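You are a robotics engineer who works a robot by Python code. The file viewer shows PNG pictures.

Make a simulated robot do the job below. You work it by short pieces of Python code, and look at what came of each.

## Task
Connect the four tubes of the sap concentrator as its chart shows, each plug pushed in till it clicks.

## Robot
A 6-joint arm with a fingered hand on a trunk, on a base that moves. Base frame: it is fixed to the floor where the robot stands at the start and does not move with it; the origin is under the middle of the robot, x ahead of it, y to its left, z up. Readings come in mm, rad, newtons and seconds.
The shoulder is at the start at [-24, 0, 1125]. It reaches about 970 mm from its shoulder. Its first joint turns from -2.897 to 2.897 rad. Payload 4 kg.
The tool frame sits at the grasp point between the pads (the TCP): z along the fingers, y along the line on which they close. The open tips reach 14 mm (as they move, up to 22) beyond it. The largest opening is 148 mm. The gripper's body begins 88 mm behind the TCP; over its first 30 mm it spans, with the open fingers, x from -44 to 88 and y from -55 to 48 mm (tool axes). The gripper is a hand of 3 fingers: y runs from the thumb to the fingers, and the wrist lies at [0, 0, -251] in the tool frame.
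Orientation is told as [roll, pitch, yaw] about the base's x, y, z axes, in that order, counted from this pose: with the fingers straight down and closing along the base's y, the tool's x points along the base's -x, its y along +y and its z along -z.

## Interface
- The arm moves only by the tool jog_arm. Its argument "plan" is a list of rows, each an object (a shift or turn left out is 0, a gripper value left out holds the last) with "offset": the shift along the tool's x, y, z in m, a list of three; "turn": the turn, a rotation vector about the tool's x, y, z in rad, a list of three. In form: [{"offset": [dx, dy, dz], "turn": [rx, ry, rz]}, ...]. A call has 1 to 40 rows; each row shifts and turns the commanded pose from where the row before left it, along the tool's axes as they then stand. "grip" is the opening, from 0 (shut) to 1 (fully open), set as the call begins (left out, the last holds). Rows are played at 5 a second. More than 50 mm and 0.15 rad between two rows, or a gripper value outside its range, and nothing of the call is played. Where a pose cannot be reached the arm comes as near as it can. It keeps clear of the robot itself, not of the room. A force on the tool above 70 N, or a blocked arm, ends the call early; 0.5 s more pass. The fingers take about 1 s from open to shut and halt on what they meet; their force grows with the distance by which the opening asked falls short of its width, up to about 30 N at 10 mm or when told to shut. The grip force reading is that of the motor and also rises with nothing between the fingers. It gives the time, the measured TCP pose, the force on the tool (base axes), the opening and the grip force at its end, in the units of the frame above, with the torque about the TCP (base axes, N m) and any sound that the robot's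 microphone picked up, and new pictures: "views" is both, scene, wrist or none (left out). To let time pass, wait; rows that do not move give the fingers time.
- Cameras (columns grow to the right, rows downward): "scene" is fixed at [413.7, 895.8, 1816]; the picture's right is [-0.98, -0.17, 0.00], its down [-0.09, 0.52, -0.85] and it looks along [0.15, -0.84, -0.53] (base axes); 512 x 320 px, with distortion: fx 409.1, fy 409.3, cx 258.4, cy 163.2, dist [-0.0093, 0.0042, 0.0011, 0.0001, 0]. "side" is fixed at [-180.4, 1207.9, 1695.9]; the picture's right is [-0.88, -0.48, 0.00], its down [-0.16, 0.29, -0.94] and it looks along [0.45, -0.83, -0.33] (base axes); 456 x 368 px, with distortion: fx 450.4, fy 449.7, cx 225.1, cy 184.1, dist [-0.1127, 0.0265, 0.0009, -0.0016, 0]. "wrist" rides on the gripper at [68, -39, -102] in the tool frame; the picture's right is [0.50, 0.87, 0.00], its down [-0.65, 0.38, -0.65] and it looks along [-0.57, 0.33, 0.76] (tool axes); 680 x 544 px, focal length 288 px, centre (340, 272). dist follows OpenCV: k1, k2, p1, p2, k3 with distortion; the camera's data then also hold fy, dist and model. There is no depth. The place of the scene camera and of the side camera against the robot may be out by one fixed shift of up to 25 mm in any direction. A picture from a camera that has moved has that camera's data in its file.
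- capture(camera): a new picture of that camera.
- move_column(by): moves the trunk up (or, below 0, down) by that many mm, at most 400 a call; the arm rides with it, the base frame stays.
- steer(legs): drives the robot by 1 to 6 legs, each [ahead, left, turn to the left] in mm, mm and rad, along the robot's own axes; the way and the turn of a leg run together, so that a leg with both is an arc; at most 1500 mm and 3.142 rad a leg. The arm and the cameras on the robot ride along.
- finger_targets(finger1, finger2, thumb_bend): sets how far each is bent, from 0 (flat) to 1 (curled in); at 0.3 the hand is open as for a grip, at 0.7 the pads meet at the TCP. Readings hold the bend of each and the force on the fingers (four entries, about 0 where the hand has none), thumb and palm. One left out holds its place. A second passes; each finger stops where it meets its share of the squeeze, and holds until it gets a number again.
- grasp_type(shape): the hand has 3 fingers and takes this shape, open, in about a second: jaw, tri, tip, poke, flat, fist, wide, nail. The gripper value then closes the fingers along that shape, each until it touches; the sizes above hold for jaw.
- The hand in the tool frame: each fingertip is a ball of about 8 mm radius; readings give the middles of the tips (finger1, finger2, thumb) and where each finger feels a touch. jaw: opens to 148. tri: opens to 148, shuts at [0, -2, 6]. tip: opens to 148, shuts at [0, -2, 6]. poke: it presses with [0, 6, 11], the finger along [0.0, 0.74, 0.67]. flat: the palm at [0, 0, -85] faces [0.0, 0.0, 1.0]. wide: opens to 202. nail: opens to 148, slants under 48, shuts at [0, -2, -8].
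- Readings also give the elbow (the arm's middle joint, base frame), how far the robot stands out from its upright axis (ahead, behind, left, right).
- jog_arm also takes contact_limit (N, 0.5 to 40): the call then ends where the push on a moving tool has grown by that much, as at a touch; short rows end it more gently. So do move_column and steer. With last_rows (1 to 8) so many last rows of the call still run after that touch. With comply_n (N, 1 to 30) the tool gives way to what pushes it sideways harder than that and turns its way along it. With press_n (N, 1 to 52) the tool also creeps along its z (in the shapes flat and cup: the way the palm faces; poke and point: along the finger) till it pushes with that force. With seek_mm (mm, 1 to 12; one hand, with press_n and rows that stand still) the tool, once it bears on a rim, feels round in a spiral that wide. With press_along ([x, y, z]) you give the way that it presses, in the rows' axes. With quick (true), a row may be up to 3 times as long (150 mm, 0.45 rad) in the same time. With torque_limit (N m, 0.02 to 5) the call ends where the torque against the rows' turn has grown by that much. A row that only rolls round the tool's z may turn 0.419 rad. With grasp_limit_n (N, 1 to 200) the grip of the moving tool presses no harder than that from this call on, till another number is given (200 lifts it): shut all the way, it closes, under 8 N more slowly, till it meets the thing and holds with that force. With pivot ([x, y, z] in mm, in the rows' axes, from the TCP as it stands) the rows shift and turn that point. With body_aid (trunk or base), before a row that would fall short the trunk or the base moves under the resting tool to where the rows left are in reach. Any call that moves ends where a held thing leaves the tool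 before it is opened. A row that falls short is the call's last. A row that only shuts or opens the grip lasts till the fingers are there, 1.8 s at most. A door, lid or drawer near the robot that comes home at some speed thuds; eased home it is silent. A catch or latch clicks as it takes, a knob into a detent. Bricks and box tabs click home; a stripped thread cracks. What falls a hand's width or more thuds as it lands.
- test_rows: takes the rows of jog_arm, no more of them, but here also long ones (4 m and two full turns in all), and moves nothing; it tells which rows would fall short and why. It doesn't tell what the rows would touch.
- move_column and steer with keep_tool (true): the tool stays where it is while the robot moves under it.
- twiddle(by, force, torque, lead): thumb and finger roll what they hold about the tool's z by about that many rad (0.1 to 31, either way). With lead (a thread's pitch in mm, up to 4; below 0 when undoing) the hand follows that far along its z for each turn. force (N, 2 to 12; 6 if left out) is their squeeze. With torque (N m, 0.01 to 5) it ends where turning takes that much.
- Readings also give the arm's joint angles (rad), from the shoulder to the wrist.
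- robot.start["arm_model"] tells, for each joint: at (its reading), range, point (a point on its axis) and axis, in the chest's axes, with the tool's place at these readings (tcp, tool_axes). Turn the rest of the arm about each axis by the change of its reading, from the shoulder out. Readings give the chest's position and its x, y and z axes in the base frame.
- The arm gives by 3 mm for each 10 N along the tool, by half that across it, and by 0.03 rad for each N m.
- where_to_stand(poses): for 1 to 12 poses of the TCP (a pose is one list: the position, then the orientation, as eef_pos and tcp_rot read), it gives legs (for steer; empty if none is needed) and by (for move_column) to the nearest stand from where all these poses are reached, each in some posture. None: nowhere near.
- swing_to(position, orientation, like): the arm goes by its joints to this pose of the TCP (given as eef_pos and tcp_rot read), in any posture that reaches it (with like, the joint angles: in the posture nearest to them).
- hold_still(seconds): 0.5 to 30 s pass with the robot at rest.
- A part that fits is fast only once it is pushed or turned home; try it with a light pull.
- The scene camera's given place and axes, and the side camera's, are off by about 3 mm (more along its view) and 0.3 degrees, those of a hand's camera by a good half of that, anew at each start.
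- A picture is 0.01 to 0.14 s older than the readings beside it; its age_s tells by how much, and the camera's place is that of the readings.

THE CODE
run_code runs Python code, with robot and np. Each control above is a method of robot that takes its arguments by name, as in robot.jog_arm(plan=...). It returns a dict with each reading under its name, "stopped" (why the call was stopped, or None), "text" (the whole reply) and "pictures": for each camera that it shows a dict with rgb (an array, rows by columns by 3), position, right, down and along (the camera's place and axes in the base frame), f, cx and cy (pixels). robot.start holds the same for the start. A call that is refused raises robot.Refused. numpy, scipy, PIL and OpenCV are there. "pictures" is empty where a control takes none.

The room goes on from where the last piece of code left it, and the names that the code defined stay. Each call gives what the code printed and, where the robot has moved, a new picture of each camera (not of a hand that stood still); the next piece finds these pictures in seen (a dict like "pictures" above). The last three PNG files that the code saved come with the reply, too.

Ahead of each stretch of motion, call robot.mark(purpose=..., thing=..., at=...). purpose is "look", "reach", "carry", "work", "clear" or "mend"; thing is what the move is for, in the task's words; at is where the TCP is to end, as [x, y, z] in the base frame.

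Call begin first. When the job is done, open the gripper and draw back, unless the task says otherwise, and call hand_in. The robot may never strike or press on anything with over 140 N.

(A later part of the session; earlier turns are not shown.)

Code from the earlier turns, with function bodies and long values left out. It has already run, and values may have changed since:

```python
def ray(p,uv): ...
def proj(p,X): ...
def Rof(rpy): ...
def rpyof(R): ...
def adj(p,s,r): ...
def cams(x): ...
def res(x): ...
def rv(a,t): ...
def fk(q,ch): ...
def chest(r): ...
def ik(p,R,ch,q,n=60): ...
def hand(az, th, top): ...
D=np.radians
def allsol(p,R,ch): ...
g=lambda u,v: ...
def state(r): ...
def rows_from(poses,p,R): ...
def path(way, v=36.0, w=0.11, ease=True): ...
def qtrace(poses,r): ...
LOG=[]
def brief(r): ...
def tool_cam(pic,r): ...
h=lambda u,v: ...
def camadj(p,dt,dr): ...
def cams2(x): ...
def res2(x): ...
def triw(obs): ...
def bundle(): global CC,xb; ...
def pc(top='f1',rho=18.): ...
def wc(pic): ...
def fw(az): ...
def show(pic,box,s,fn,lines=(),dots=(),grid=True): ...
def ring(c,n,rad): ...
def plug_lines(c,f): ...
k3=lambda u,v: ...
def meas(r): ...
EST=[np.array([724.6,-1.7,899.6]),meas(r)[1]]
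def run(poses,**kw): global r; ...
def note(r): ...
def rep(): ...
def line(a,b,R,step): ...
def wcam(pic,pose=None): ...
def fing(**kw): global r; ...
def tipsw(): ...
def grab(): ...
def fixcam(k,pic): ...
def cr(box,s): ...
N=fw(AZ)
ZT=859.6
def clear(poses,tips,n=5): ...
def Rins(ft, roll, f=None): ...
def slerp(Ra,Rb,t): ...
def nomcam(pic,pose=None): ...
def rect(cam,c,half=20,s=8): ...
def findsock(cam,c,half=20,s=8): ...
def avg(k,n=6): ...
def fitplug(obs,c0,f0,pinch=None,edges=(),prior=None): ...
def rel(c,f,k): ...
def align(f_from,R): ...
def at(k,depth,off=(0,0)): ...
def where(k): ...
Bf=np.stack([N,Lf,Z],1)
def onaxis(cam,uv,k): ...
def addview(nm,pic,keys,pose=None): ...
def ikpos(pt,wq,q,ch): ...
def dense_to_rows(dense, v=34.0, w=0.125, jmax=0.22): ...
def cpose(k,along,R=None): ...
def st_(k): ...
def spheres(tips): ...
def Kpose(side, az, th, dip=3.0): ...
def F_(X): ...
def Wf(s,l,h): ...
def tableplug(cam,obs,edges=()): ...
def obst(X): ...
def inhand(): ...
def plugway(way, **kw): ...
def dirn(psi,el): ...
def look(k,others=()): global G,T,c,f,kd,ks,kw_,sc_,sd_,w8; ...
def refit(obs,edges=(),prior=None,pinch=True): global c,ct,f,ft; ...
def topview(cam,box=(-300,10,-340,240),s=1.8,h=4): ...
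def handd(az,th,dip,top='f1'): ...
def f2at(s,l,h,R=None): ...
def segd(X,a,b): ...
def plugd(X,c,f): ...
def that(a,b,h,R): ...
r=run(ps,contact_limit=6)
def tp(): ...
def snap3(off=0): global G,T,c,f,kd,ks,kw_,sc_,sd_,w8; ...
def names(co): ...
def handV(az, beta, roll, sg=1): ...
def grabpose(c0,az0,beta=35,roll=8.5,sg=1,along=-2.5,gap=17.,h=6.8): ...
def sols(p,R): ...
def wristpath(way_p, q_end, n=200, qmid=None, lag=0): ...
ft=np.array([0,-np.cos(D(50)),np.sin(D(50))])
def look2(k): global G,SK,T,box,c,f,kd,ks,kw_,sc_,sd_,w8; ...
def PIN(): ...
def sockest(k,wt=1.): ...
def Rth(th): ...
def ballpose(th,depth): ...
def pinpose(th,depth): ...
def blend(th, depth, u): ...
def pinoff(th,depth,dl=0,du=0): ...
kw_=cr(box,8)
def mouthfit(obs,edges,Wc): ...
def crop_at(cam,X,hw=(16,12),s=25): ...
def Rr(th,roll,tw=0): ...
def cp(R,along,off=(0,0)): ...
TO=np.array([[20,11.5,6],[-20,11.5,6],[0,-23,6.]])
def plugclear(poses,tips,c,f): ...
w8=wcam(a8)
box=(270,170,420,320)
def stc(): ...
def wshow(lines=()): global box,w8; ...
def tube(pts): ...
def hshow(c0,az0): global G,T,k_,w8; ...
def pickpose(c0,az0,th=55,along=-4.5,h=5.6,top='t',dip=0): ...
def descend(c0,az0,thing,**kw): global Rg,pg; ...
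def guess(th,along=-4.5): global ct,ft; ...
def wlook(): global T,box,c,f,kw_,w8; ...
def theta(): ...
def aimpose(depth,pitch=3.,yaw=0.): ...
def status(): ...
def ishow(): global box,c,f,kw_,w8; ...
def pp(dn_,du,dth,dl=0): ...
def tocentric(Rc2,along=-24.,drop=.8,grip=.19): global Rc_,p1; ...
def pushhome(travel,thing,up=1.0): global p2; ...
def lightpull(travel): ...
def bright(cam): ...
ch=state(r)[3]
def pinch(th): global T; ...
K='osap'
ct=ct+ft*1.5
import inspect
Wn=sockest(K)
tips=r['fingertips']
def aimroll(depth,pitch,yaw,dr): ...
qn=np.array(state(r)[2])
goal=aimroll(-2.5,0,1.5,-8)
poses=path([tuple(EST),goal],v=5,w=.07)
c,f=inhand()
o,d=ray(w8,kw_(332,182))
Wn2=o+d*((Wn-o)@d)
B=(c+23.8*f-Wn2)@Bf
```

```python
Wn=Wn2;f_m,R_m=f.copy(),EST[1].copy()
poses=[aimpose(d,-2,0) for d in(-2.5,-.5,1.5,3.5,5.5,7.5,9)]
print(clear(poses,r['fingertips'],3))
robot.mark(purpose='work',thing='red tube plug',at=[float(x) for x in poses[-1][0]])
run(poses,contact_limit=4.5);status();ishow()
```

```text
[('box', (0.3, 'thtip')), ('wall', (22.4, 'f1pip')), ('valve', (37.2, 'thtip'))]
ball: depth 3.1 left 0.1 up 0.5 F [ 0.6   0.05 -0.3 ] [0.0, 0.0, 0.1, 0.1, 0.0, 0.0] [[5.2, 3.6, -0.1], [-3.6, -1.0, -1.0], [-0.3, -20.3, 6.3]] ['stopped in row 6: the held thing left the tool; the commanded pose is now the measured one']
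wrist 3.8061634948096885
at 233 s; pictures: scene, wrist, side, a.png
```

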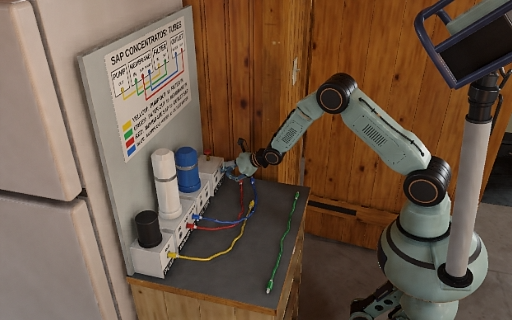

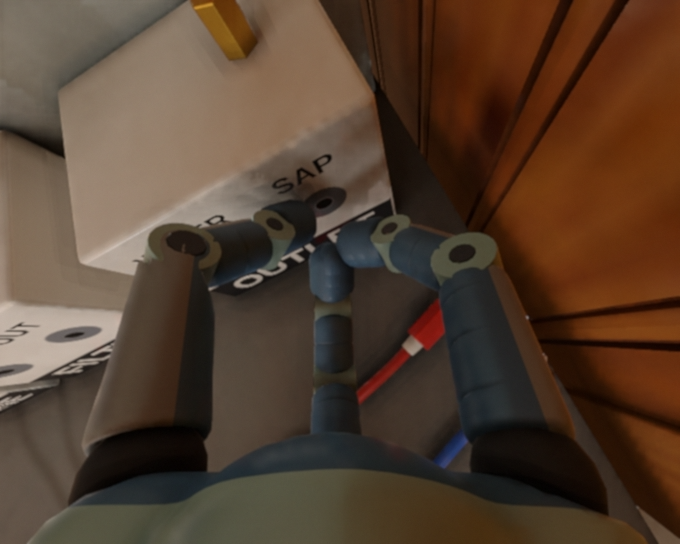

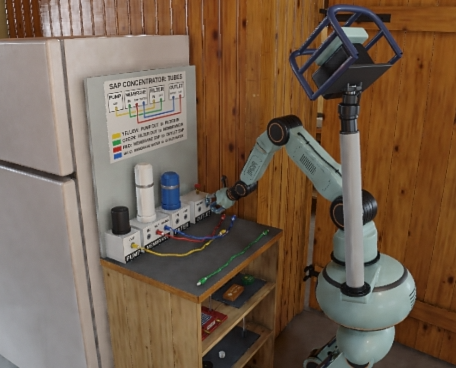

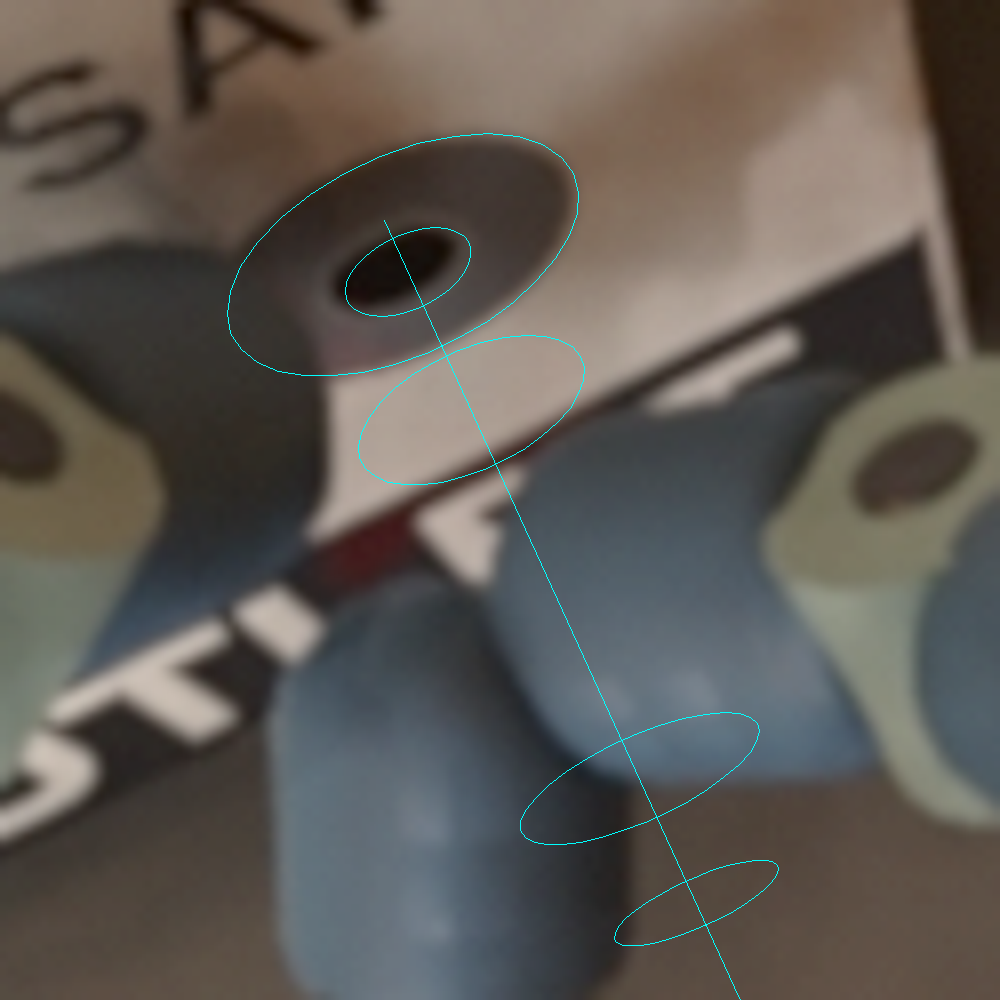

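```python
print([k for k in r.keys()])
for x in LOG[-6:]:
    print(x['time'] if 'time' in x else None,np.array(x['wrist_force'])@Bf,np.array(x['wrist_torque'])@Bf if 'wrist_torque' in x else None,x['finger forces'],x['fingertips'])
sc_,sd_=fixcam('scene',avg('scene',4)),fixcam('side',avg('side',4));a8=avg('wrist',2);a8['rgb']=np.clip((a8['rgb']/255.)**.7*300,0,255).astype(np.uint8);w8=wcam(a8,meas(r))
from PIL import Image
Image.fromarray(topview(sc_,(-360,10,-380,240),1.7)).save('a.png');Image.fromarray(topview(sd_,(-360,10,-380,240),1.7)).save('b.png');Image.fromarray(topview(w8,(-200,10,-380,-150),4)).save('c.png')
```

```text
['stopped', 'text', 'clock', 'eef_pos', 'tcp_rot', 'wrist_force', 'moment', 'finger_gap', 'grip_force', 'shape', 'bend', 'finger forces', 'fingertips', 'joint angles', 'elbow', "joints allow a turn about the tool's z of", 'trunk travel left (down, up)', 'robot x, y, heading', 'stands out', 'chest position', 'chest axes', 'stopped in row 6', 'pictures']
None [ 1.25 -0.6   7.5 ] None [1.2, 2.7, 0.0, 0.0, 0.0, 0.0] [[18.8, 9.1, 6.3], [-18.4, 8.5, 5.0], [-0.7, -19.8, 6.1]]
None [-0.57 -0.35  0.5 ] None [8.4, 8.4, 0.0, 0.0, 0.0, 0.0] [[14.0, 3.7, 4.2], [-12.7, 3.7, 3.9], [-0.7, -19.8, 6.1]]
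None [ 0.82 -0.24 -0.7 ] None [11.2, 11.1, 0.0, 0.1, 0.1, 0.1] [[13.0, 1.8, 3.0], [-13.6, 2.0, 2.2], [0.1, -21.7, 6.2]]
None [-0.55 -0.65 -0.6 ] None [11.2, 11.2, 0.0, 0.0, 0.1, 0.0] [[12.0, 4.7, 3.4], [-13.2, 0.2, 3.6], [-0.3, -20.3, 6.3]]
None [-0.05 -0.61 -1.1 ] None [10.2, 10.0, 0.0, 0.0, 0.1, 0.0] [[12.5, 5.4, 2.9], [-12.3, -0.4, 1.8], [-0.3, -20.3, 6.3]]
None [ 0.6   0.05 -0.3 ] None [0.0, 0.0, 0.1, 0.1, 0.0, 0.0] [[5.2, 3.6, -0.1], [-3.6, -1.0, -1.0], [-0.3, -20.3, 6.3]]
scene 0.797174072265625
side 0.8130482456140351
wrist 2.6255712946943484
at 233 s; pictures: a.png, b.png, c.png
```

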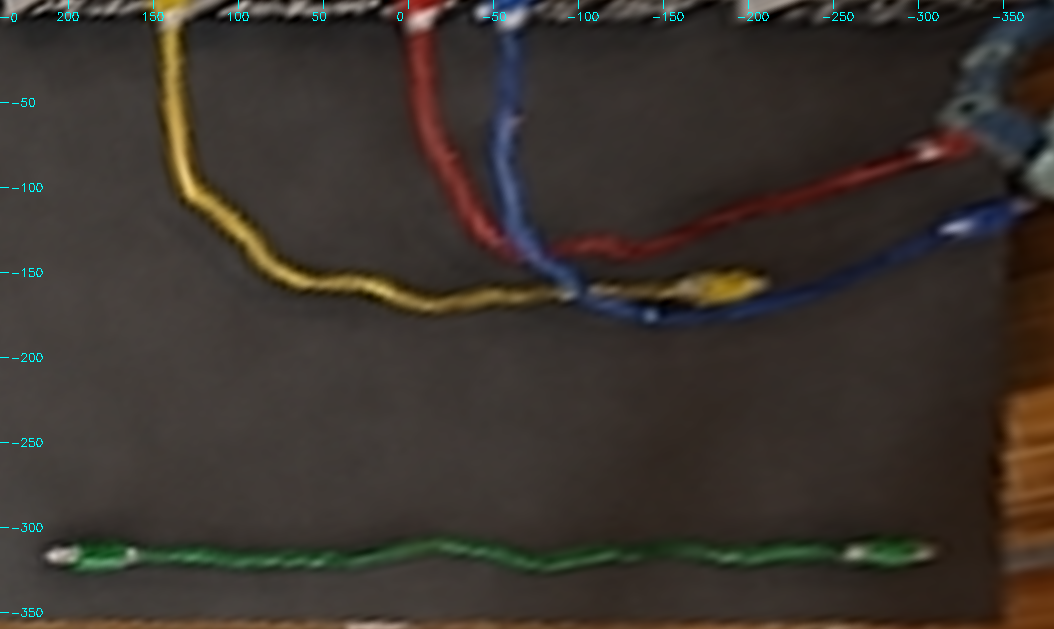

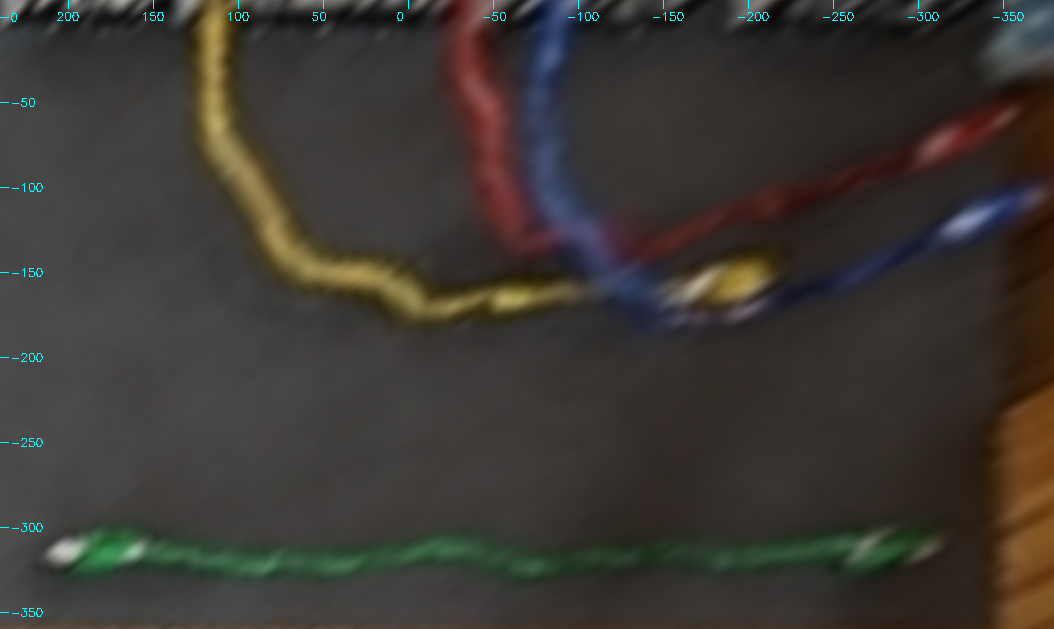

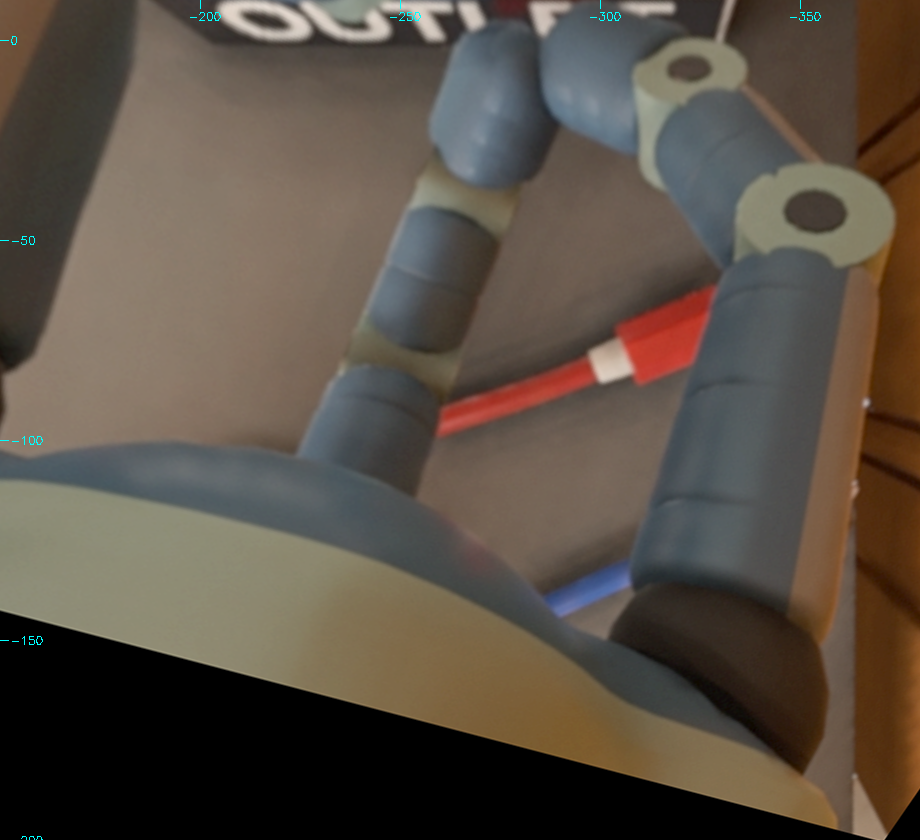

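```python
for x in LOG[-22:]:
    print(x['clock'],np.array(x['wrist_force'])@Bf,(np.array(x['moment'])@Bf*1000).round(0),x['finger forces'][:3],x['fingertips'],x['bend'])
print(LOG[-2]['text'])
```

```text
190.3 [ 0.41 -1.37  0.1 ] [-48. -24.  60.] [10.1, 9.5, 0.0] [[12.0, -0.3, 2.8], [-12.1, 4.2, 4.5], [-0.4, -20.6, 5.7]] [0.7, 0.69, 0.63]
194.6 [ 0.31 -0.08 -0.3 ] [-19. -12. -20.] [0.0, 0.0, 0.1] [[4.2, -2.0, -1.0], [-5.8, 3.3, 1.3], [-0.4, -20.6, 5.7]] [0.74, 0.72, 0.64]
195.4 [-0.4  -0.03  1.1 ] [-20.  -2. -10.] [0.0, 0.0, 0.0] [[19.8, 11.2, 6.3], [-17.2, 10.7, 6.9], [0.7, -21.6, 5.5]] [0.62, 0.63, 0.63]
196.9 [ 0.29 -1.08  5.3 ] [-10.  -1.   0.] [3.0, 2.7, 0.0] [[18.4, 8.3, 4.9], [-18.3, 7.5, 5.2], [0.6, -20.1, 6.2]] [0.64, 0.64, 0.63]
197.8 [0.6  1.35 0.8 ] [61. -5. 20.] [6.5, 6.8, 0.1] [[13.8, 5.0, 4.9], [-14.1, 4.8, 4.7], [0.6, -20.1, 6.2]] [0.67, 0.67, 0.63]
198.7 [ 0.12 -0.19 -0.3 ] [-20.  -2.  60.] [11.5, 11.4, 0.1] [[12.5, 0.8, 3.0], [-13.6, 0.2, 3.4], [0.6, -20.1, 6.2]] [0.69, 0.69, 0.63]
202.5 [ 0.51 -0.16  0.1 ] [18. 22. 30.] [11.8, 11.5, 0.0] [[12.5, 0.8, 3.0], [-13.2, 2.3, 3.5], [0.6, -20.1, 6.2]] [0.69, 0.69, 0.64]
206.2 [-1.56  0.68 -0.5 ] [ 13. -39.  40.] [11.5, 12.1, 0.0] [[13.7, 0.6, 4.1], [-13.9, 3.3, 3.3], [0.6, -20.1, 6.2]] [0.69, 0.69, 0.64]
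208.2 [-5.01 -1.3  -0.5 ] [-11.   9. -40.] [11.4, 11.4, 0.0] [[13.2, 2.5, 3.7], [-12.5, 4.1, 4.1], [-0.2, -18.6, 5.1]] [0.68, 0.69, 0.63]
209.9 [ 0.23 -0.38  0.7 ] [18. 22. 20.] [0.0, 0.0, 0.0] [[19.6, 10.7, 6.0], [-18.5, 9.3, 6.5], [-0.3, -21.6, 5.2]] [0.63, 0.63, 0.62]
211.2 [1.49 0.22 1.5 ] [19. 12. 20.] [26.8, 25.9, 0.1] [[11.9, 7.2, 5.7], [-10.8, 4.6, 5.3], [-0.4, -10.9, 5.3]] [0.67, 0.68, 0.67]
212.7 [-17.34  -0.16   3.1 ] [  9.  11. -50.] [30.7, 30.1, 0.1] [[11.9, 7.2, 5.7], [-11.2, 5.3, 4.6], [0.9, -10.0, 3.3]] [0.67, 0.68, 0.67]
214.0 [-13.89   1.82  -0.4 ] [-16.  79. -20.] [32.3, 32.4, 0.1] [[11.9, 8.5, 4.7], [-11.2, 5.3, 4.6], [0.9, -10.0, 3.3]] [0.67, 0.68, 0.67]
214.9 [ 1.79  2.75 -0.8 ] [16. 51. 60.] [30.7, 31.6, 0.0] [[11.9, 8.5, 4.7], [-11.2, 5.3, 4.6], [0.9, -10.0, 3.3]] [0.67, 0.68, 0.67]
217.9 [ 0.34 -0.47 -0.4 ] [-24.  48.  10.] [0.0, 0.1, 0.0] [[20.8, 12.5, 6.0], [-22.3, 12.7, 6.9], [0.4, -24.7, 5.1]] [0.61, 0.61, 0.6]
221.2 [ 0.44 -0.47  0.  ] [ 28.  32. -20.] [0.1, 0.1, 0.1] [[20.8, 12.5, 6.0], [-22.3, 12.7, 6.9], [0.4, -24.7, 5.1]] [0.61, 0.61, 0.6]
222.9 [ 1.25 -0.6   7.5 ] [ -0. 130.   0.] [1.2, 2.7, 0.0] [[18.8, 9.1, 6.3], [-18.4, 8.5, 5.0], [-0.7, -19.8, 6.1]] [0.63, 0.64, 0.63]
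224.0 [-0.57 -0.35  0.5 ] [ 58.  25. -30.] [8.4, 8.4, 0.0] [[14.0, 3.7, 4.2], [-12.7, 3.7, 3.9], [-0.7, -19.8, 6.1]] [0.68, 0.69, 0.63]
224.9 [ 0.82 -0.24 -0.7 ] [ -8. -31.  40.] [11.2, 11.1, 0.0] [[13.0, 1.8, 3.0], [-13.6, 2.0, 2.2], [0.1, -21.7, 6.2]] [0.69, 0.69, 0.63]
228.7 [-0.55 -0.65 -0.6 ] [  2. -30. -20.] [11.2, 11.2, 0.0] [[12.0, 4.7, 3.4], [-13.2, 0.2, 3.6], [-0.3, -20.3, 6.3]] [0.69, 0.7, 0.63]
231.3 [-0.05 -0.61 -1.1 ] [-41.   7.   0.] [10.2, 10.0, 0.0] [[12.5, 5.4, 2.9], [-12.3, -0.4, 1.8], [-0.3, -20.3, 6.3]] [0.69, 0.7, 0.63]
232.9 [ 0.6   0.05 -0.3 ] [  1. -10.  10.] [0.0, 0.0, 0.1] [[5.2, 3.6, -0.1], [-3.6, -1.0, -1.0], [-0.3, -20.3, 6.3]] [0.72, 0.74, 0.63]
clock: 231.3
eef_pos: [779.6, -435.1, 924.8]
tcp_rot: [-0.802, 0.576, 1.74]
wrist_force: [-0.1, -0.6, -1.1]
moment: [-0.04, 0.01, 0.0]
finger_gap: 13.0
grip_force: 10.5
shape: fingers
bend: [0.69, 0.7, 0.63]
finger forces: [10.2, 10.0, 0.0, 0.0, 0.1, 0.0]
fingertips: [[12.5, 5.4, 2.9], [-12.3, -0.4, 1.8], [-0.3, -20.3, 6.3]]
touch: [[6.8, 4.2, 4.1], [-8.1, 1.8, 3.6], -]
joint angles: [0.358, 0.716, 0.0, 1.761, -0.148, -0.412, 2.557]
elbow: [393.8, -286.0, 1346.1]
joints allow a turn about the tool's z of: [0.349, -5.585]
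trunk travel left (down, up): [-275.0, 42.0]
robot x, y, heading: [130.5, -190.2, 0.001]
stands out: [679.0, 278.0, 360.0, 293.0]
chest position: [75.3, -190.2, 1127.8]
chest axes: [[0.9912, 0.0, -0.1323], [0.0, 1.0, 0.0], [0.1323, 0.0, 0.9912]]
at 233 s; pictures: none, as the robot has not moved
```

```python
for i,x in enumerate(LOG):
    t=x.get('touch');ff=x['finger forces']
    if x['clock']<60: continue
    tt=np.array(x['fingertips'])
    pm,Rm=meas(x);th_=np.degrees(np.arccos(-Rm[2,2]))
    s='%d t=%.1f tilt %.0f h=%.1f F%s ff%s tips %s'%(i,x['clock'],th_,(pm+Rm@tt[:2].mean(0))[2]-ZT,np.round(np.array(x['wrist_force'])@Bf,1),ff[:3],tt.tolist())
    if t and t[0] and t[1]:
        d=(np.array(t[:2])-tt[:2]);m=np.array(t[:2]).mean(0)
        s+=' | dy %.1f dz %.1f down %.1f'%(d[:,1].mean(),d[:,2].mean(),d.mean(0)@[0,.77,.64])
    if x['stopped']: s+=' STOP '+x['stopped'][:40]
    print(s)
```

```text
, 0.0] tips [[20.1, 12.1, 6.1], [-13.4, 14.5, 8.6], [0.1, -3.9, 2.0]]
63 t=120.3 tilt 50 h=63.1 F[-0.8  0.8 -0.7] ff[0.0, 6.6, 0.0] tips [[20.1, 12.1, 6.1], [-17.4, 11.0, 8.9], [0.6, -4.5, 2.7]]
64 t=124.6 tilt 50 h=65.8 F[-0.   0.1  0.3] ff[0.0, 0.2, 0.0] tips [[20.1, 12.1, 6.1], [-9.3, 2.0, 3.4], [0.1, 8.2, -6.4]]
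65 t=126.0 tilt 50 h=25.6 F[-0.2  1.   0. ] ff[0.1, 0.2, 0.0] tips [[20.1, 12.1, 6.1], [-9.3, 2.0, 3.4], [0.1, 8.2, -6.4]]
66 t=127.7 tilt 50 h=24.5 F[-1.  -0.8  3. ] ff[0.0, 1.9, 0.0] tips [[24.1, 14.5, 6.9], [-23.3, 14.2, 5.5], [0.0, -26.8, 6.1]]
67 t=129.9 tilt 36 h=24.7 F[-0.4 -0.5 -0.6] ff[0.1, 0.0, 0.1] tips [[24.1, 14.5, 6.9], [-24.1, 13.9, 5.9], [0.0, -26.8, 6.1]]
68 t=130.8 tilt 36 h=24.1 F[-0.1 -0.1  0.2] ff[0.1, 0.0, 0.1] tips [[8.6, 3.6, 5.0], [-7.8, 4.4, 6.0], [-0.3, -34.6, 6.5]]
69 t=131.8 tilt 36 h=15.3 F[-2.3  1.1  9.7] ff[0.0, 0.1, 0.0] tips [[7.0, 4.1, 6.2], [-7.5, 4.1, 6.1], [0.4, -32.5, 4.8]]
70 t=133.1 tilt 35 h=12.6 F[ 0.8 -1.   3.9] ff[0.1, 4.3, 0.0] tips [[7.9, 4.3, 5.5], [-5.8, 4.5, 5.9], [0.4, -32.5, 4.8]]
71 t=134.4 tilt 35 h=14.5 F[ 0.1 -2.1  6.7] ff[10.8, 19.3, 0.0] tips [[11.0, 8.6, 8.0], [-4.8, 13.5, 8.7], [-0.1, -11.2, 9.3]] | dy -3.9 dz 4.2 down -0.4
72 t=135.7 tilt 35 h=25.8 F[-0.3  0.2 -0.6] ff[0.0, 0.1, 0.0] tips [[6.7, 4.9, 6.1], [-7.0, 3.4, 6.3], [0.5, -8.3, 5.6]] STOP stopped in row 5: the held thing left th
73 t=140.2 tilt 50 h=31.1 F[ 0.1  0.5 -0.1] ff[0.0, 0.0, 0.0] tips [[19.5, 11.6, 7.1], [-21.7, 11.5, 6.1], [0.0, -23.9, 5.5]]
74 t=142.3 tilt 50 h=9.1 F[-0.7 -1.   6.8] ff[2.6, 3.4, 0.0] tips [[19.5, 10.5, 5.4], [-21.0, 8.4, 6.7], [0.0, -23.9, 5.5]] | dy 6.5 dz 4.6 down 7.9
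75 t=143.6 tilt 50 h=9.1 F[ 0.2 -0.7  7.8] ff[3.7, 4.8, 0.0] tips [[15.1, 6.9, 8.7], [-15.2, 7.2, 9.6], [0.0, -23.9, 5.5]] | dy 2.9 dz 6.3 down 6.2
76 t=144.5 tilt 50 h=11.1 F[-0.3 -0.2 -0.9] ff[9.9, 10.0, 0.1] tips [[12.8, 2.4, 6.9], [-13.2, 2.4, 6.8], [0.0, -23.9, 5.5]] | dy 0.6 dz 0.7 down 0.9
77 t=146.2 tilt 50 h=60.2 F[ 0.1  0.3 -0.7] ff[10.0, 10.0, 0.0] tips [[12.8, 2.4, 6.9], [-13.5, 2.5, 6.8], [0.0, -23.9, 5.5]] | dy 0.3 dz 0.6 down 0.6
78 t=151.0 tilt 52 h=59.8 F[ 0.4 -0.5 -0.4] ff[9.9, 10.0, 0.1] tips [[12.8, 2.4, 6.9], [-12.3, 3.0, 8.2], [0.0, -23.9, 5.5]] | dy 0.3 dz -0.1 down 0.1
79 t=151.9 tilt 52 h=58.4 F[-0.3  0.2  0.3] ff[9.8, 10.1, 0.0] tips [[13.7, 5.7, 6.9], [-12.8, 4.7, 7.8], [-0.4, -11.5, 5.6]] | dy -0.4 dz 0.9 down 0.3
80 t=161.7 tilt 52 h=60.0 F[-1.2  0.  -0.4] ff[8.4, 8.9, 0.0] tips [[13.3, 3.8, 7.1], [-11.3, 3.8, 6.4], [0.3, -21.9, 7.2]] | dy 1.1 dz 1.5 down 1.8
81 t=164.2 tilt 57 h=57.2 F[-1.9 -0.4  0.7] ff[9.7, 9.2, 0.0] tips [[13.3, 3.8, 7.1], [-11.3, 3.8, 6.4], [0.3, -21.9, 7.2]] | dy 1.3 dz 1.5 down 1.9 STOP stopped in row 9: the force on the tool 
82 t=166.3 tilt 66 h=59.3 F[-2.6 -0.8  0.1] ff[9.2, 8.5, 0.0] tips [[12.6, 5.1, 6.4], [-10.4, 5.3, 7.0], [0.4, -21.0, 6.6]] | dy 0.8 dz 1.2 down 1.4 STOP stopped in row 7: the force on the tool 
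83 t=167.1 tilt 66 h=59.5 F[-2.6 -0.8  0.1] ff[9.2, 8.4, 0.0] tips [[12.6, 5.1, 6.4], [-10.4, 5.3, 7.0], [0.2, -13.8, 5.8]] | dy 1.2 dz 1.1 down 1.7
84 t=169.0 tilt 66 h=66.3 F[-6.4 -0.8  1.7] ff[9.8, 7.9, 0.1] tips [[12.5, 5.3, 6.7], [-9.5, 2.9, 7.2], [0.2, -13.8, 5.8]] | dy 3.6 dz 7.0 down 7.3
85 t=170.3 tilt 66 h=61.9 F[-1.1  0.3 -0.6] ff[0.0, 0.0, 0.1] tips [[19.0, 8.2, 5.5], [-19.6, 9.4, 7.1], [0.0, -13.5, 6.1]]
86 t=172.1 tilt 80 h=49.5 F[0.2 0.4 0.1] ff[0.0, 0.1, 0.1] tips [[20.9, 12.3, 5.7], [-20.7, 11.2, 6.5], [0.0, -23.9, 5.7]]
87 t=173.6 tilt 80 h=56.8 F[ 0.1 -0.3  0.2] ff[26.4, 26.1, 0.0] tips [[12.0, 6.1, 5.9], [-11.4, 5.2, 5.3], [-0.2, -10.3, 4.5]] | dy -0.7 dz -0.9 down -1.1
88 t=175.7 tilt 79 h=56.3 F[-10.5  -0.3  -0.3] ff[30.4, 30.6, 0.0] tips [[12.3, 7.0, 6.2], [-12.0, 6.9, 6.0], [-0.2, -10.3, 4.5]] | dy -0.9 dz -0.8 down -1.2
89 t=176.8 tilt 80 h=57.8 F[ 7.5  0.8 -0.8] ff[29.0, 29.8, 0.0] tips [[12.3, 7.0, 6.2], [-12.0, 6.9, 6.0], [-0.2, -10.3, 4.5]] | dy -1.8 dz -1.4 down -2.3
90 t=178.5 tilt 60 h=70.7 F[0.4 0.  0.5] ff[0.0, 0.1, 0.1] tips [[21.2, 11.8, 6.3], [-21.0, 11.4, 5.8], [-0.5, -24.1, 6.3]]
91 t=182.2 tilt 55 h=28.7 F[-0.5 -0.3  0.4] ff[0.0, 0.0, 0.0] tips [[20.6, 12.6, 5.4], [-21.0, 11.4, 5.8], [-0.5, -24.1, 6.3]]
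92 t=183.9 tilt 55 h=10.4 F[-0.1  0.1  2.8] ff[1.8, 1.7, 0.0] tips [[17.3, 8.1, 4.5], [-16.5, 7.5, 4.3], [-0.4, -20.6, 5.7]] | dy 7.2 dz 6.8 down 9.9
93 t=184.8 tilt 55 h=12.3 F[-0.9 -0.4 -0.2] ff[6.8, 6.9, 0.0] tips [[13.4, 3.8, 4.9], [-14.0, 3.8, 5.0], [-0.4, -20.6, 5.7]] | dy 1.1 dz 0.4 down 1.1
94 t=185.7 tilt 55 h=15.2 F[ 0.4 -0.6 -0.5] ff[11.5, 11.5, 0.0] tips [[13.1, 1.2, 3.4], [-14.0, 1.0, 4.2], [-0.4, -20.6, 5.7]] | dy 0.2 dz -0.1 down 0.1
95 t=190.3 tilt 49 h=60.5 F[ 0.4 -1.4  0.1] ff[10.1, 9.5, 0.0] tips [[12.0, -0.3, 2.8], [-12.1, 4.2, 4.5], [-0.4, -20.6, 5.7]] | dy 1.0 dz 3.2 down 2.9
96 t=194.6 tilt 55 h=23.1 F[ 0.3 -0.1 -0.3] ff[0.0, 0.0, 0.1] tips [[4.2, -2.0, -1.0], [-5.8, 3.3, 1.3], [-0.4, -20.6, 5.7]] STOP stopped in row 13: the held thing left t
97 t=195.4 tilt 55 h=10.4 F[-0.4 -0.   1.1] ff[0.0, 0.0, 0.0] tips [[19.8, 11.2, 6.3], [-17.2, 10.7, 6.9], [0.7, -21.6, 5.5]]
98 t=196.9 tilt 55 h=9.3 F[ 0.3 -1.1  5.3] ff[3.0, 2.7, 0.0] tips [[18.4, 8.3, 4.9], [-18.3, 7.5, 5.2], [0.6, -20.1, 6.2]] | dy 6.7 dz 4.9 down 8.3
99 t=197.8 tilt 55 h=10.4 F[0.6 1.4 0.8] ff[6.5, 6.8, 0.1] tips [[13.8, 5.0, 4.9], [-14.1, 4.8, 4.7], [0.6, -20.1, 6.2]] | dy 0.5 dz 0.4 down 0.7
100 t=198.7 tilt 55 h=14.9 F[ 0.1 -0.2 -0.3] ff[11.5, 11.4, 0.1] tips [[12.5, 0.8, 3.0], [-13.6, 0.2, 3.4], [0.6, -20.1, 6.2]] | dy 0.8 dz 0.2 down 0.7
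101 t=202.5 tilt 48 h=60.0 F[ 0.5 -0.2  0.1] ff[11.8, 11.5, 0.0] tips [[12.5, 0.8, 3.0], [-13.2, 2.3, 3.5], [0.6, -20.1, 6.2]] | dy 0.2 dz 0.2 down 0.3
102 t=206.2 tilt 50 h=59.7 F[-1.6  0.7 -0.5] ff[11.5, 12.1, 0.0] tips [[13.7, 0.6, 4.1], [-13.9, 3.3, 3.3], [0.6, -20.1, 6.2]] | dy 1.2 dz 0.5 down 1.3 STOP stopped in row 11: the force on the tool
103 t=208.2 tilt 57 h=62.9 F[-5.  -1.3 -0.5] ff[11.4, 11.4, 0.0] tips [[13.2, 2.5, 3.7], [-12.5, 4.1, 4.1], [-0.2, -18.6, 5.1]] | dy 0.4 dz 0.9 down 0.8
104 t=209.9 tilt 78 h=50.8 F[ 0.2 -0.4  0.7] ff[0.0, 0.0, 0.0] tips [[19.6, 10.7, 6.0], [-18.5, 9.3, 6.5], [-0.3, -21.6, 5.2]]
105 t=211.2 tilt 78 h=55.6 F[1.5 0.2 1.5] ff[26.8, 25.9, 0.1] tips [[11.9, 7.2, 5.7], [-10.8, 4.6, 5.3], [-0.4, -10.9, 5.3]] | dy -1.5 dz -0.8 down -1.7
106 t=212.7 tilt 78 h=54.8 F[-17.3  -0.2   3.1] ff[30.7, 30.1, 0.1] tips [[11.9, 7.2, 5.7], [-11.2, 5.3, 4.6], [0.9, -10.0, 3.3]] | dy -0.8 dz -0.4 down -0.9
107 t=214.0 tilt 78 h=55.5 F[-13.9   1.8  -0.4] ff[32.3, 32.4, 0.1] tips [[11.9, 8.5, 4.7], [-11.2, 5.3, 4.6], [0.9, -10.0, 3.3]] | dy -1.1 dz 0.4 down -0.6
108 t=214.9 tilt 78 h=56.5 F[ 1.8  2.7 -0.8] ff[30.7, 31.6, 0.0] tips [[11.9, 8.5, 4.7], [-11.2, 5.3, 4.6], [0.9, -10.0, 3.3]] | dy -1.6 dz 0.1 down -1.1
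109 t=217.9 tilt 64 h=80.1 F[ 0.3 -0.5 -0.4] ff[0.0, 0.1, 0.0] tips [[20.8, 12.5, 6.0], [-22.3, 12.7, 6.9], [0.4, -24.7, 5.1]]
110 t=221.2 tilt 52 h=27.1 F[ 0.4 -0.5  0. ] ff[0.1, 0.1, 0.1] tips [[20.8, 12.5, 6.0], [-22.3, 12.7, 6.9], [0.4, -24.7, 5.1]]
111 t=222.9 tilt 52 h=8.2 F[ 1.3 -0.6  7.5] ff[1.2, 2.7, 0.0] tips [[18.8, 9.1, 6.3], [-18.4, 8.5, 5.0], [-0.7, -19.8, 6.1]] | dy 7.2 dz 5.4 down 9.0
112 t=224.0 tilt 52 h=10.7 F[-0.6 -0.3  0.5] ff[8.4, 8.4, 0.0] tips [[14.0, 3.7, 4.2], [-12.7, 3.7, 3.9], [-0.7, -19.8, 6.1]] | dy 1.0 dz -1.4 down -0.1
113 t=224.9 tilt 52 h=13.0 F[ 0.8 -0.2 -0.7] ff[11.2, 11.1, 0.0] tips [[13.0, 1.8, 3.0], [-13.6, 2.0, 2.2], [0.1, -21.7, 6.2]] | dy 0.2 dz 0.7 down 0.7
114 t=228.7 tilt 51 h=57.2 F[-0.6 -0.6 -0.6] ff[11.2, 11.2, 0.0] tips [[12.0, 4.7, 3.4], [-13.2, 0.2, 3.6], [-0.3, -20.3, 6.3]] | dy 0.5 dz -0.1 down 0.3
115 t=231.3 tilt 54 h=61.0 F[-0.1 -0.6 -1.1] ff[10.2, 10.0, 0.0] tips [[12.5, 5.4, 2.9], [-12.3, -0.4, 1.8], [-0.3, -20.3, 6.3]] | dy 0.5 dz 1.5 down 1.3
116 t=232.9 tilt 55 h=64.8 F[ 0.6  0.  -0.3] ff[0.0, 0.0, 0.1] tips [[5.2, 3.6, -0.1], [-3.6, -1.0, -1.0], [-0.3, -20.3, 6.3]] STOP stopped in row 6: the held thing left th
at 233 s; pictures: none, as the robot has not moved
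```

```python
for i,x in enumerate(LOG):
    if i>=86 and i not in(92,93,94,98,99,100,111,112,113): continue
    t=x.get('touch');ff=x['finger forces']
    tt=np.array(x['fingertips'])
    pm,Rm=meas(x);th_=np.degrees(np.arccos(-Rm[2,2]))
    if 63<=i<=72: continue
    s='%d t=%.1f %s b%s tl%.0f h%.0f F%s ff%s %s'%(i,x['clock'],x['shape'],x['bend'],th_,(pm+Rm@tt[:2].mean(0))[2]-ZT,np.round(np.array(x['wrist_force'])@Bf,0),ff[:3],tt.tolist())
    if t and t[0] and t[1]:
        d=(np.array(t[:2])-tt[:2]);s+=' dn %.1f'%(d.mean(0)@[0,.77,.64])
    if x['stopped']: s+=' STOP'
    if i>=3: print(s.replace(', ',','))
```

```text
ff[0.0,0.0,0.1] [[-18.3,-9.5,-24.8],[-29.0,16.0,5.6],[-0.4,-20.0,5.8]]
24 t=45.9 fingers b[1.0,0.56,0.66] tl53 h61 F[ 0. -0.  0.] ff[0.1,0.0,0.0] [[-17.6,-11.3,-44.4],[-29.0,16.0,5.6],[0.0,-13.2,1.4]]
25 t=47.1 fingers b[1.0,0.61,0.74] tl53 h64 F[-1.  7.  1.] ff[0.0,5.9,0.0] [[-17.6,-11.3,-44.4],[-20.0,10.9,9.8],[0.1,2.5,-4.0]]
26 t=48.0 fingers b[1.0,0.62,0.73] tl53 h63 F[-1.  8.  0.] ff[0.0,9.2,0.0] [[-17.6,-11.3,-44.4],[-19.0,8.4,9.6],[-0.3,2.2,-4.4]]
27 t=50.4 fingers b[1.0,0.66,0.74] tl53 h65 F[-12.  11.   0.] ff[0.0,8.4,0.0] [[-17.6,-11.3,-44.4],[-15.7,3.5,6.5],[0.1,4.4,-5.9]]
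28 t=51.7 fingers b[1.0,0.52,0.63] tl53 h57 F[-0.  1. -0.] ff[0.0,0.0,0.0] [[-17.6,-11.3,-44.4],[-37.9,16.5,8.1],[0.0,-16.3,1.2]]
29 t=53.5 fingers b[1.0,0.56,0.63] tl53 h91 F[-1. -0.  0.] ff[0.0,0.0,0.0] [[-17.6,-11.3,-44.4],[-29.4,16.7,6.5],[0.2,-15.0,-1.1]]
30 t=57.1 jaw b[0.61,0.61,0.6] tl76 h93 F[ 0. -0.  0.] ff[0.1,0.0,0.0] [[22.1,13.5,5.9],[-21.8,12.6,6.3],[0.3,-26.1,6.6]]
31 t=58.8 jaw b[0.61,0.61,0.6] tl80 h66 F[ 1. -0. -0.] ff[0.1,0.0,0.0] [[22.1,13.5,5.9],[-21.8,12.6,6.3],[0.3,-26.1,6.6]]
32 t=60.1 jaw b[0.67,0.67,0.67] tl80 h63 F[ 1. -0.  0.] ff[4.5,4.9,0.0] [[12.6,7.6,5.8],[-12.5,7.2,6.2],[-0.2,-14.3,6.1]] dn -2.5
33 t=61.2 jaw b[0.68,0.68,0.67] tl80 h63 F[-8.  0. -0.] ff[29.3,28.2,0.0] [[11.1,7.1,4.7],[-11.5,5.3,5.3],[-0.6,-11.7,5.2]] dn -1.8
34 t=62.0 jaw b[0.68,0.68,0.67] tl80 h62 F[-9.  0.  0.] ff[30.4,29.1,0.0] [[11.1,7.1,4.7],[-11.5,5.3,5.3],[-0.6,-11.7,5.2]] dn -0.8
35 t=62.6 jaw b[0.68,0.68,0.67] tl80 h63 F[-17.   1.   0.] ff[32.1,29.6,0.1] [[10.6,7.6,3.4],[-10.8,6.5,5.2],[-0.3,-11.2,4.7]] dn -1.0
36 t=63.5 jaw b[0.68,0.68,0.67] tl80 h64 F[-24.   2.   2.] ff[34.3,30.7,0.0] [[10.6,7.6,3.4],[-11.1,4.9,4.1],[-0.3,-11.2,4.7]] dn -0.9
37 t=64.8 jaw b[0.68,0.68,0.67] tl80 h63 F[2. 1. 0.] ff[30.2,28.8,0.0] [[10.6,7.6,3.4],[-11.1,5.5,5.4],[-0.2,-12.0,5.3]] dn -1.4
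38 t=67.5 jaw b[0.6,0.61,0.6] tl64 h126 F[0. 1. 0.] ff[0.0,0.1,0.0] [[22.4,13.1,5.6],[-21.4,13.6,5.7],[1.0,-24.9,6.2]]
39 t=68.7 fingers b[0.91,0.57,0.62] tl64 h110 F[-1.  1. -0.] ff[0.0,0.0,0.0] [[-17.8,-9.4,-26.9],[-28.4,15.6,6.2],[-0.8,-23.6,6.2]]
40 t=71.4 fingers b[1.0,0.57,0.63] tl44 h28 F[-0.  1.  0.] ff[0.1,0.1,0.0] [[-18.3,-9.8,-46.8],[-28.4,15.6,6.2],[0.1,-15.8,-1.1]]
41 t=73.1 fingers b[1.0,0.57,0.63] tl44 h28 F[ 0. -1.  0.] ff[0.0,0.1,0.0] [[-18.3,-9.8,-46.8],[-28.4,15.6,6.2],[0.1,-15.8,-1.1]]
42 t=75.2 fingers b[1.0,0.57,0.63] tl43 h44 F[ 0. -0. -1.] ff[0.0,0.0,0.0] [[-18.3,-9.8,-46.8],[-28.4,15.6,6.2],[0.1,-15.8,-1.1]]
43 t=76.1 fingers b[0.91,0.58,0.67] tl43 h39 F[-0. -0.  0.] ff[0.0,0.1,0.0] [[-16.3,-9.8,-29.4],[-26.0,15.8,6.0],[-0.1,-8.8,0.6]]
44 t=77.6 fingers b[0.91,0.58,0.67] tl43 h21 F[ 1. -1.  1.] ff[0.1,0.5,0.0] [[-16.3,-9.8,-29.4],[-26.9,15.5,7.5],[-0.8,-7.8,-0.3]]
45 t=79.8 fingers b[0.91,0.58,0.67] tl43 h20 F[-0. -0.  0.] ff[0.0,0.0,0.0] [[-16.3,-9.8,-29.4],[-26.5,15.4,6.0],[-0.9,-9.1,0.2]]
46 t=82.7 fingers b[0.91,0.58,0.67] tl38 h20 F[-1.  1. 12.] ff[0.1,12.0,0.0] [[-16.3,-9.8,-29.4],[-24.1,14.8,6.4],[-0.9,-9.1,0.2]]
47 t=84.0 fingers b[0.91,0.58,0.64] tl39 h19 F[ 1. -3.  9.] ff[0.1,7.5,0.0] [[-16.3,-9.8,-29.4],[-24.8,14.4,7.0],[-0.3,-9.5,-6.3]]
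48 t=85.3 fingers b[0.91,0.61,0.68] tl39 h18 F[2. 0. 9.] ff[0.0,6.0,0.0] [[-16.3,-9.8,-29.4],[-20.2,14.9,7.2],[0.3,-6.0,-3.1]]
49 t=90.0 fingers b[0.91,0.61,0.7] tl40 h18 F[3. 2. 8.] ff[0.0,9.4,0.1] [[-14.7,-9.1,-28.7],[-15.5,17.9,10.6],[-0.3,-3.6,-0.3]]
50 t=91.8 fingers b[0.91,0.6,0.74] tl39 h59 F[ 1. -0. -0.] ff[0.0,10.4,0.1] [[-15.7,-8.8,-29.6],[-21.6,8.4,11.0],[0.1,4.4,-7.7]]
51 t=93.9 fingers b[0.91,0.6,0.73] tl53 h64 F[ 0. -1. -0.] ff[0.1,10.2,0.1] [[-15.6,-8.6,-28.8],[-23.7,7.5,10.8],[-0.1,1.2,-3.5]] STOP
52 t=97.5 fingers b[0.91,0.68,0.74] tl54 h65 F[0. 0. 1.] ff[0.0,0.0,0.0] [[-15.1,-10.1,-28.6],[-9.9,5.1,7.3],[0.9,2.4,-3.1]]
53 t=100.9 jaw b[0.62,0.62,0.62] tl46 h47 F[ 1. -0. -0.] ff[0.0,0.0,0.0] [[20.6,12.3,5.8],[-21.3,12.1,6.1],[-0.1,-22.6,5.9]]
54 t=102.8 jaw b[0.62,0.61,0.62] tl45 h30 F[-0.  1.  0.] ff[0.0,0.3,0.0] [[20.6,12.3,5.8],[-20.7,10.9,5.6],[-0.1,-22.6,5.9]] STOP
55 t=106.2 jaw b[0.62,0.61,0.62] tl36 h24 F[1. 1. 0.] ff[0.0,0.3,0.0] [[20.6,12.3,5.8],[-20.8,12.7,6.4],[-0.1,-22.6,5.9]]
56 t=108.6 jaw b[0.62,0.61,0.62] tl50 h46 F[ 1. -0. -1.] ff[0.0,0.1,0.1] [[20.6,12.3,5.8],[-20.3,11.9,5.9],[-0.1,-22.6,5.9]]
57 t=110.3 jaw b[0.62,0.61,0.62] tl33 h34 F[-0.  1. -1.] ff[0.1,0.1,0.0] [[20.6,12.3,5.8],[-20.3,11.9,5.9],[-0.1,-22.6,5.9]]
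58 t=113.1 jaw b[0.62,0.61,0.62] tl50 h26 F[-0. -0. -1.] ff[0.0,0.0,0.0] [[20.6,12.3,5.8],[-20.3,11.9,5.9],[-0.1,-22.6,5.9]]
59 t=115.6 jaw b[0.65,0.65,0.62] tl50 h20 F[-2.  0.  6.] ff[0.1,0.3,0.1] [[15.9,9.0,4.4],[-15.4,10.3,3.8],[0.1,-18.7,3.1]]
60 t=116.5 jaw b[0.63,0.65,0.63] tl50 h20 F[-0.  1.  9.] ff[0.0,3.4,0.1] [[19.2,11.2,5.8],[-15.7,10.7,4.0],[-0.1,-18.7,3.8]]
61 t=117.3 fingers b[0.62,0.65,0.7] tl50 h20 F[-2. -1.  9.] ff[0.1,3.9,0.1] [[20.1,12.1,6.1],[-15.1,11.6,4.6],[-0.9,-9.9,7.0]]
62 t=118.3 fingers b[0.62,0.63,0.69] tl50 h20 F[ 0. -1.  6.] ff[0.1,15.5,0.0] [[20.1,12.1,6.1],[-13.4,14.5,8.6],[0.1,-3.9,2.0]]
73 t=140.2 jaw b[0.62,0.61,0.62] tl50 h31 F[ 0.  1. -0.] ff[0.0,0.0,0.0] [[19.5,11.6,7.1],[-21.7,11.5,6.1],[0.0,-23.9,5.5]]
74 t=142.3 jaw b[0.62,0.62,0.62] tl50 h9 F[-1. -1.  7.] ff[2.6,3.4,0.0] [[19.5,10.5,5.4],[-21.0,8.4,6.7],[0.0,-23.9,5.5]] dn 7.9
75 t=143.6 fingers b[0.64,0.64,0.62] tl50 h9 F[ 0. -1.  8.] ff[3.7,4.8,0.0] [[15.1,6.9,8.7],[-15.2,7.2,9.6],[0.0,-23.9,5.5]] dn 6.2
76 t=144.5 fingers b[0.67,0.67,0.62] tl50 h11 F[-0. -0. -1.] ff[9.9,10.0,0.1] [[12.8,2.4,6.9],[-13.2,2.4,6.8],[0.0,-23.9,5.5]] dn 0.9
77 t=146.2 fingers b[0.67,0.67,0.62] tl50 h60 F[ 0.  0. -1.] ff[10.0,10.0,0.0] [[12.8,2.4,6.9],[-13.5,2.5,6.8],[0.0,-23.9,5.5]] dn 0.6
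78 t=151.0 fingers b[0.67,0.67,0.62] tl52 h60 F[ 0. -0. -0.] ff[9.9,10.0,0.1] [[12.8,2.4,6.9],[-12.3,3.0,8.2],[0.0,-23.9,5.5]] dn 0.1
79 t=151.9 fingers b[0.66,0.66,0.68] tl52 h58 F[-0.  0.  0.] ff[9.8,10.1,0.0] [[13.7,5.7,6.9],[-12.8,4.7,7.8],[-0.4,-11.5,5.6]] dn 0.3
80 t=161.7 fingers b[0.67,0.67,0.63] tl52 h60 F[-1.  0. -0.] ff[8.4,8.9,0.0] [[13.3,3.8,7.1],[-11.3,3.8,6.4],[0.3,-21.9,7.2]] dn 1.8
81 t=164.2 fingers b[0.67,0.67,0.64] tl57 h57 F[-2. -0.  1.] ff[9.7,9.2,0.0] [[13.3,3.8,7.1],[-11.3,3.8,6.4],[0.3,-21.9,7.2]] dn 1.9 STOP
82 t=166.3 fingers b[0.67,0.67,0.64] tl66 h59 F[-3. -1.  0.] ff[9.2,8.5,0.0] [[12.6,5.1,6.4],[-10.4,5.3,7.0],[0.4,-21.0,6.6]] dn 1.4 STOP
83 t=167.1 fingers b[0.67,0.67,0.66] tl66 h60 F[-3. -1.  0.] ff[9.2,8.4,0.0] [[12.6,5.1,6.4],[-10.4,5.3,7.0],[0.2,-13.8,5.8]] dn 1.7
84 t=169.0 fingers b[0.67,0.69,0.66] tl66 h66 F[-6. -1.  2.] ff[9.8,7.9,0.1] [[12.5,5.3,6.7],[-9.5,2.9,7.2],[0.2,-13.8,5.8]] dn 7.3
85 t=170.3 fingers b[0.63,0.62,0.67] tl66 h62 F[-1.  0. -1.] ff[0.0,0.0,0.1] [[19.0,8.2,5.5],[-19.6,9.4,7.1],[0.0,-13.5,6.1]]
92 t=183.9 jaw b[0.64,0.64,0.63] tl55 h10 F[-0.  0.  3.] ff[1.8,1.7,0.0] [[17.3,8.1,4.5],[-16.5,7.5,4.3],[-0.4,-20.6,5.7]] dn 9.9
93 t=184.8 fingers b[0.67,0.67,0.63] tl55 h12 F[-1. -0. -0.] ff[6.8,6.9,0.0] [[13.4,3.8,4.9],[-14.0,3.8,5.0],[-0.4,-20.6,5.7]] dn 1.1
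94 t=185.7 fingers b[0.69,0.69,0.64] tl55 h15 F[ 0. -1. -0.] ff[11.5,11.5,0.0] [[13.1,1.2,3.4],[-14.0,1.0,4.2],[-0.4,-20.6,5.7]] dn 0.1
98 t=196.9 jaw b[0.64,0.64,0.63] tl55 h9 F[ 0. -1.  5.] ff[3.0,2.7,0.0] [[18.4,8.3,4.9],[-18.3,7.5,5.2],[0.6,-20.1,6.2]] dn 8.3
99 t=197.8 fingers b[0.67,0.67,0.63] tl55 h10 F[1. 1. 1.] ff[6.5,6.8,0.1] [[13.8,5.0,4.9],[-14.1,4.8,4.7],[0.6,-20.1,6.2]] dn 0.7
100 t=198.7 fingers b[0.69,0.69,0.63] tl55 h15 F[ 0. -0. -0.] ff[11.5,11.4,0.1] [[12.5,0.8,3.0],[-13.6,0.2,3.4],[0.6,-20.1,6.2]] dn 0.7
111 t=222.9 jaw b[0.63,0.64,0.63] tl52 h8 F[ 1. -1.  8.] ff[1.2,2.7,0.0] [[18.8,9.1,6.3],[-18.4,8.5,5.0],[-0.7,-19.8,6.1]] dn 9.0
112 t=224.0 fingers b[0.68,0.69,0.63] tl52 h11 F[-1. -0.  0.] ff[8.4,8.4,0.0] [[14.0,3.7,4.2],[-12.7,3.7,3.9],[-0.7,-19.8,6.1]] dn -0.1
113 t=224.9 fingers b[0.69,0.69,0.63] tl52 h13 F[ 1. -0. -1.] ff[11.2,11.1,0.0] [[13.0,1.8,3.0],[-13.6,2.0,2.2],[0.1,-21.7,6.2]] dn 0.7
at 233 s; pictures: none, as the robot has not moved
```

```python
import linecache
fn=inspect.getsourcefile(pinch) or pinch.__code__.co_filename
print(fn)
pre=''.join(ch_ for ch_ in fn if not ch_.isdigit())
ks_=[k for k in linecache.cache if ''.join(c_ for c_ in k if not c_.isdigit())==pre]
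print(len(ks_))
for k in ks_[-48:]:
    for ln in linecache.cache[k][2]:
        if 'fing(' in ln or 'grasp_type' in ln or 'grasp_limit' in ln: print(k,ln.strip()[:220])
```

```text
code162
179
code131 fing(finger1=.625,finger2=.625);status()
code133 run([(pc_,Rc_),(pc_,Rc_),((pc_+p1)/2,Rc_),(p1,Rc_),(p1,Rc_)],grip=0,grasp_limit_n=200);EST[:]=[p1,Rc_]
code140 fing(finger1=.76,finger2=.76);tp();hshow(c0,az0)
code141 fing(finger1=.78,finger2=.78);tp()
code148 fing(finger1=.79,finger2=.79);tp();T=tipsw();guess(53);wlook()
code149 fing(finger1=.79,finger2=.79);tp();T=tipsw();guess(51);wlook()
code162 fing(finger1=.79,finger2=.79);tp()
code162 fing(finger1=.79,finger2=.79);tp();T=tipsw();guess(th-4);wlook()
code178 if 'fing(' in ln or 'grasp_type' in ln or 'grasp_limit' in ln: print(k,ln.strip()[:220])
at 233 s; pictures: none, as the robot has not moved
```

```python
u,v=proj(w8,Wf(-78,-305,7))[0].round().astype(int);b=(u-60,v-60,u+60,v+60);k_=cr(b,8);show(w8,b,8,'a.png')
ftn=lambda th:np.array([0,-np.cos(D(th)),np.sin(D(th))])
def Ry(th,roll,yaw,pitch=0): return Rins(ftn(th),D(roll),dirn(yaw,pitch))
ctn=np.array([0,-1.,10.5]);TP=[[12.8,2.4,6.9],[-13,2.4,6.9],[0,-20.5,6]]
qn=np.array(state(r)[2])
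for yaw,roll in((-20,0),(-13,0),(-13,-10),(-13,-15),(-5,-15),(-2,-20),(0,-25)):
    R_=Ry(47,roll,yaw);p_=Wn-R_@(ctn+23.8*ftn(47))
    print(yaw,roll,ik(p_,R_,ch,qn)[0].round(2),clear([(p_,R_)],TP,3))
```

```text
-20 0 [ 0.3   0.71  1.66  0.37 -0.18  2.89] [('box', (4.2, 'thtip')), ('wall', (15.5, 'cam')), ('valve', (40.3, 'thtip'))]
-13 0 [ 0.35  0.71  1.67 -0.34 -0.19  3.48] [('wall', (2.9, 'cam')), ('box', (4.7, 'thtip')), ('valve', (40.8, 'thtip'))]
-13 -10 [ 0.29  0.71  1.67  0.51 -0.21  2.55] [('box', (4.0, 'thtip')), ('wall', (22.2, 'cam')), ('valve', (40.2, 'thtip'))]
-13 -15 [ 0.26  0.72  1.67  0.77 -0.27  2.25] [('box', (3.7, 'thtip')), ('wall', (32.4, 'cam')), ('valve', (39.9, 'thtip'))]
-5 -15 [ 0.32  0.71  1.69  0.15 -0.23  2.73] [('box', (4.6, 'thtip')), ('wall', (19.8, 'cam')), ('valve', (40.7, 'thtip'))]
-2 -20 [ 0.32  0.71  1.7   0.21 -0.27  2.58] [('box', (4.8, 'thtip')), ('wall', (26.1, 'cam')), ('valve', (41.0, 'thtip'))]
0 -25 [ 0.3   0.72  1.71  0.3  -0.32  2.41] [('box', (5.0, 'thtip')), ('wall', (29.5, 'f1pip')), ('valve', (41.3, 'thtip'))]
at 233 s; pictures: a.png
```

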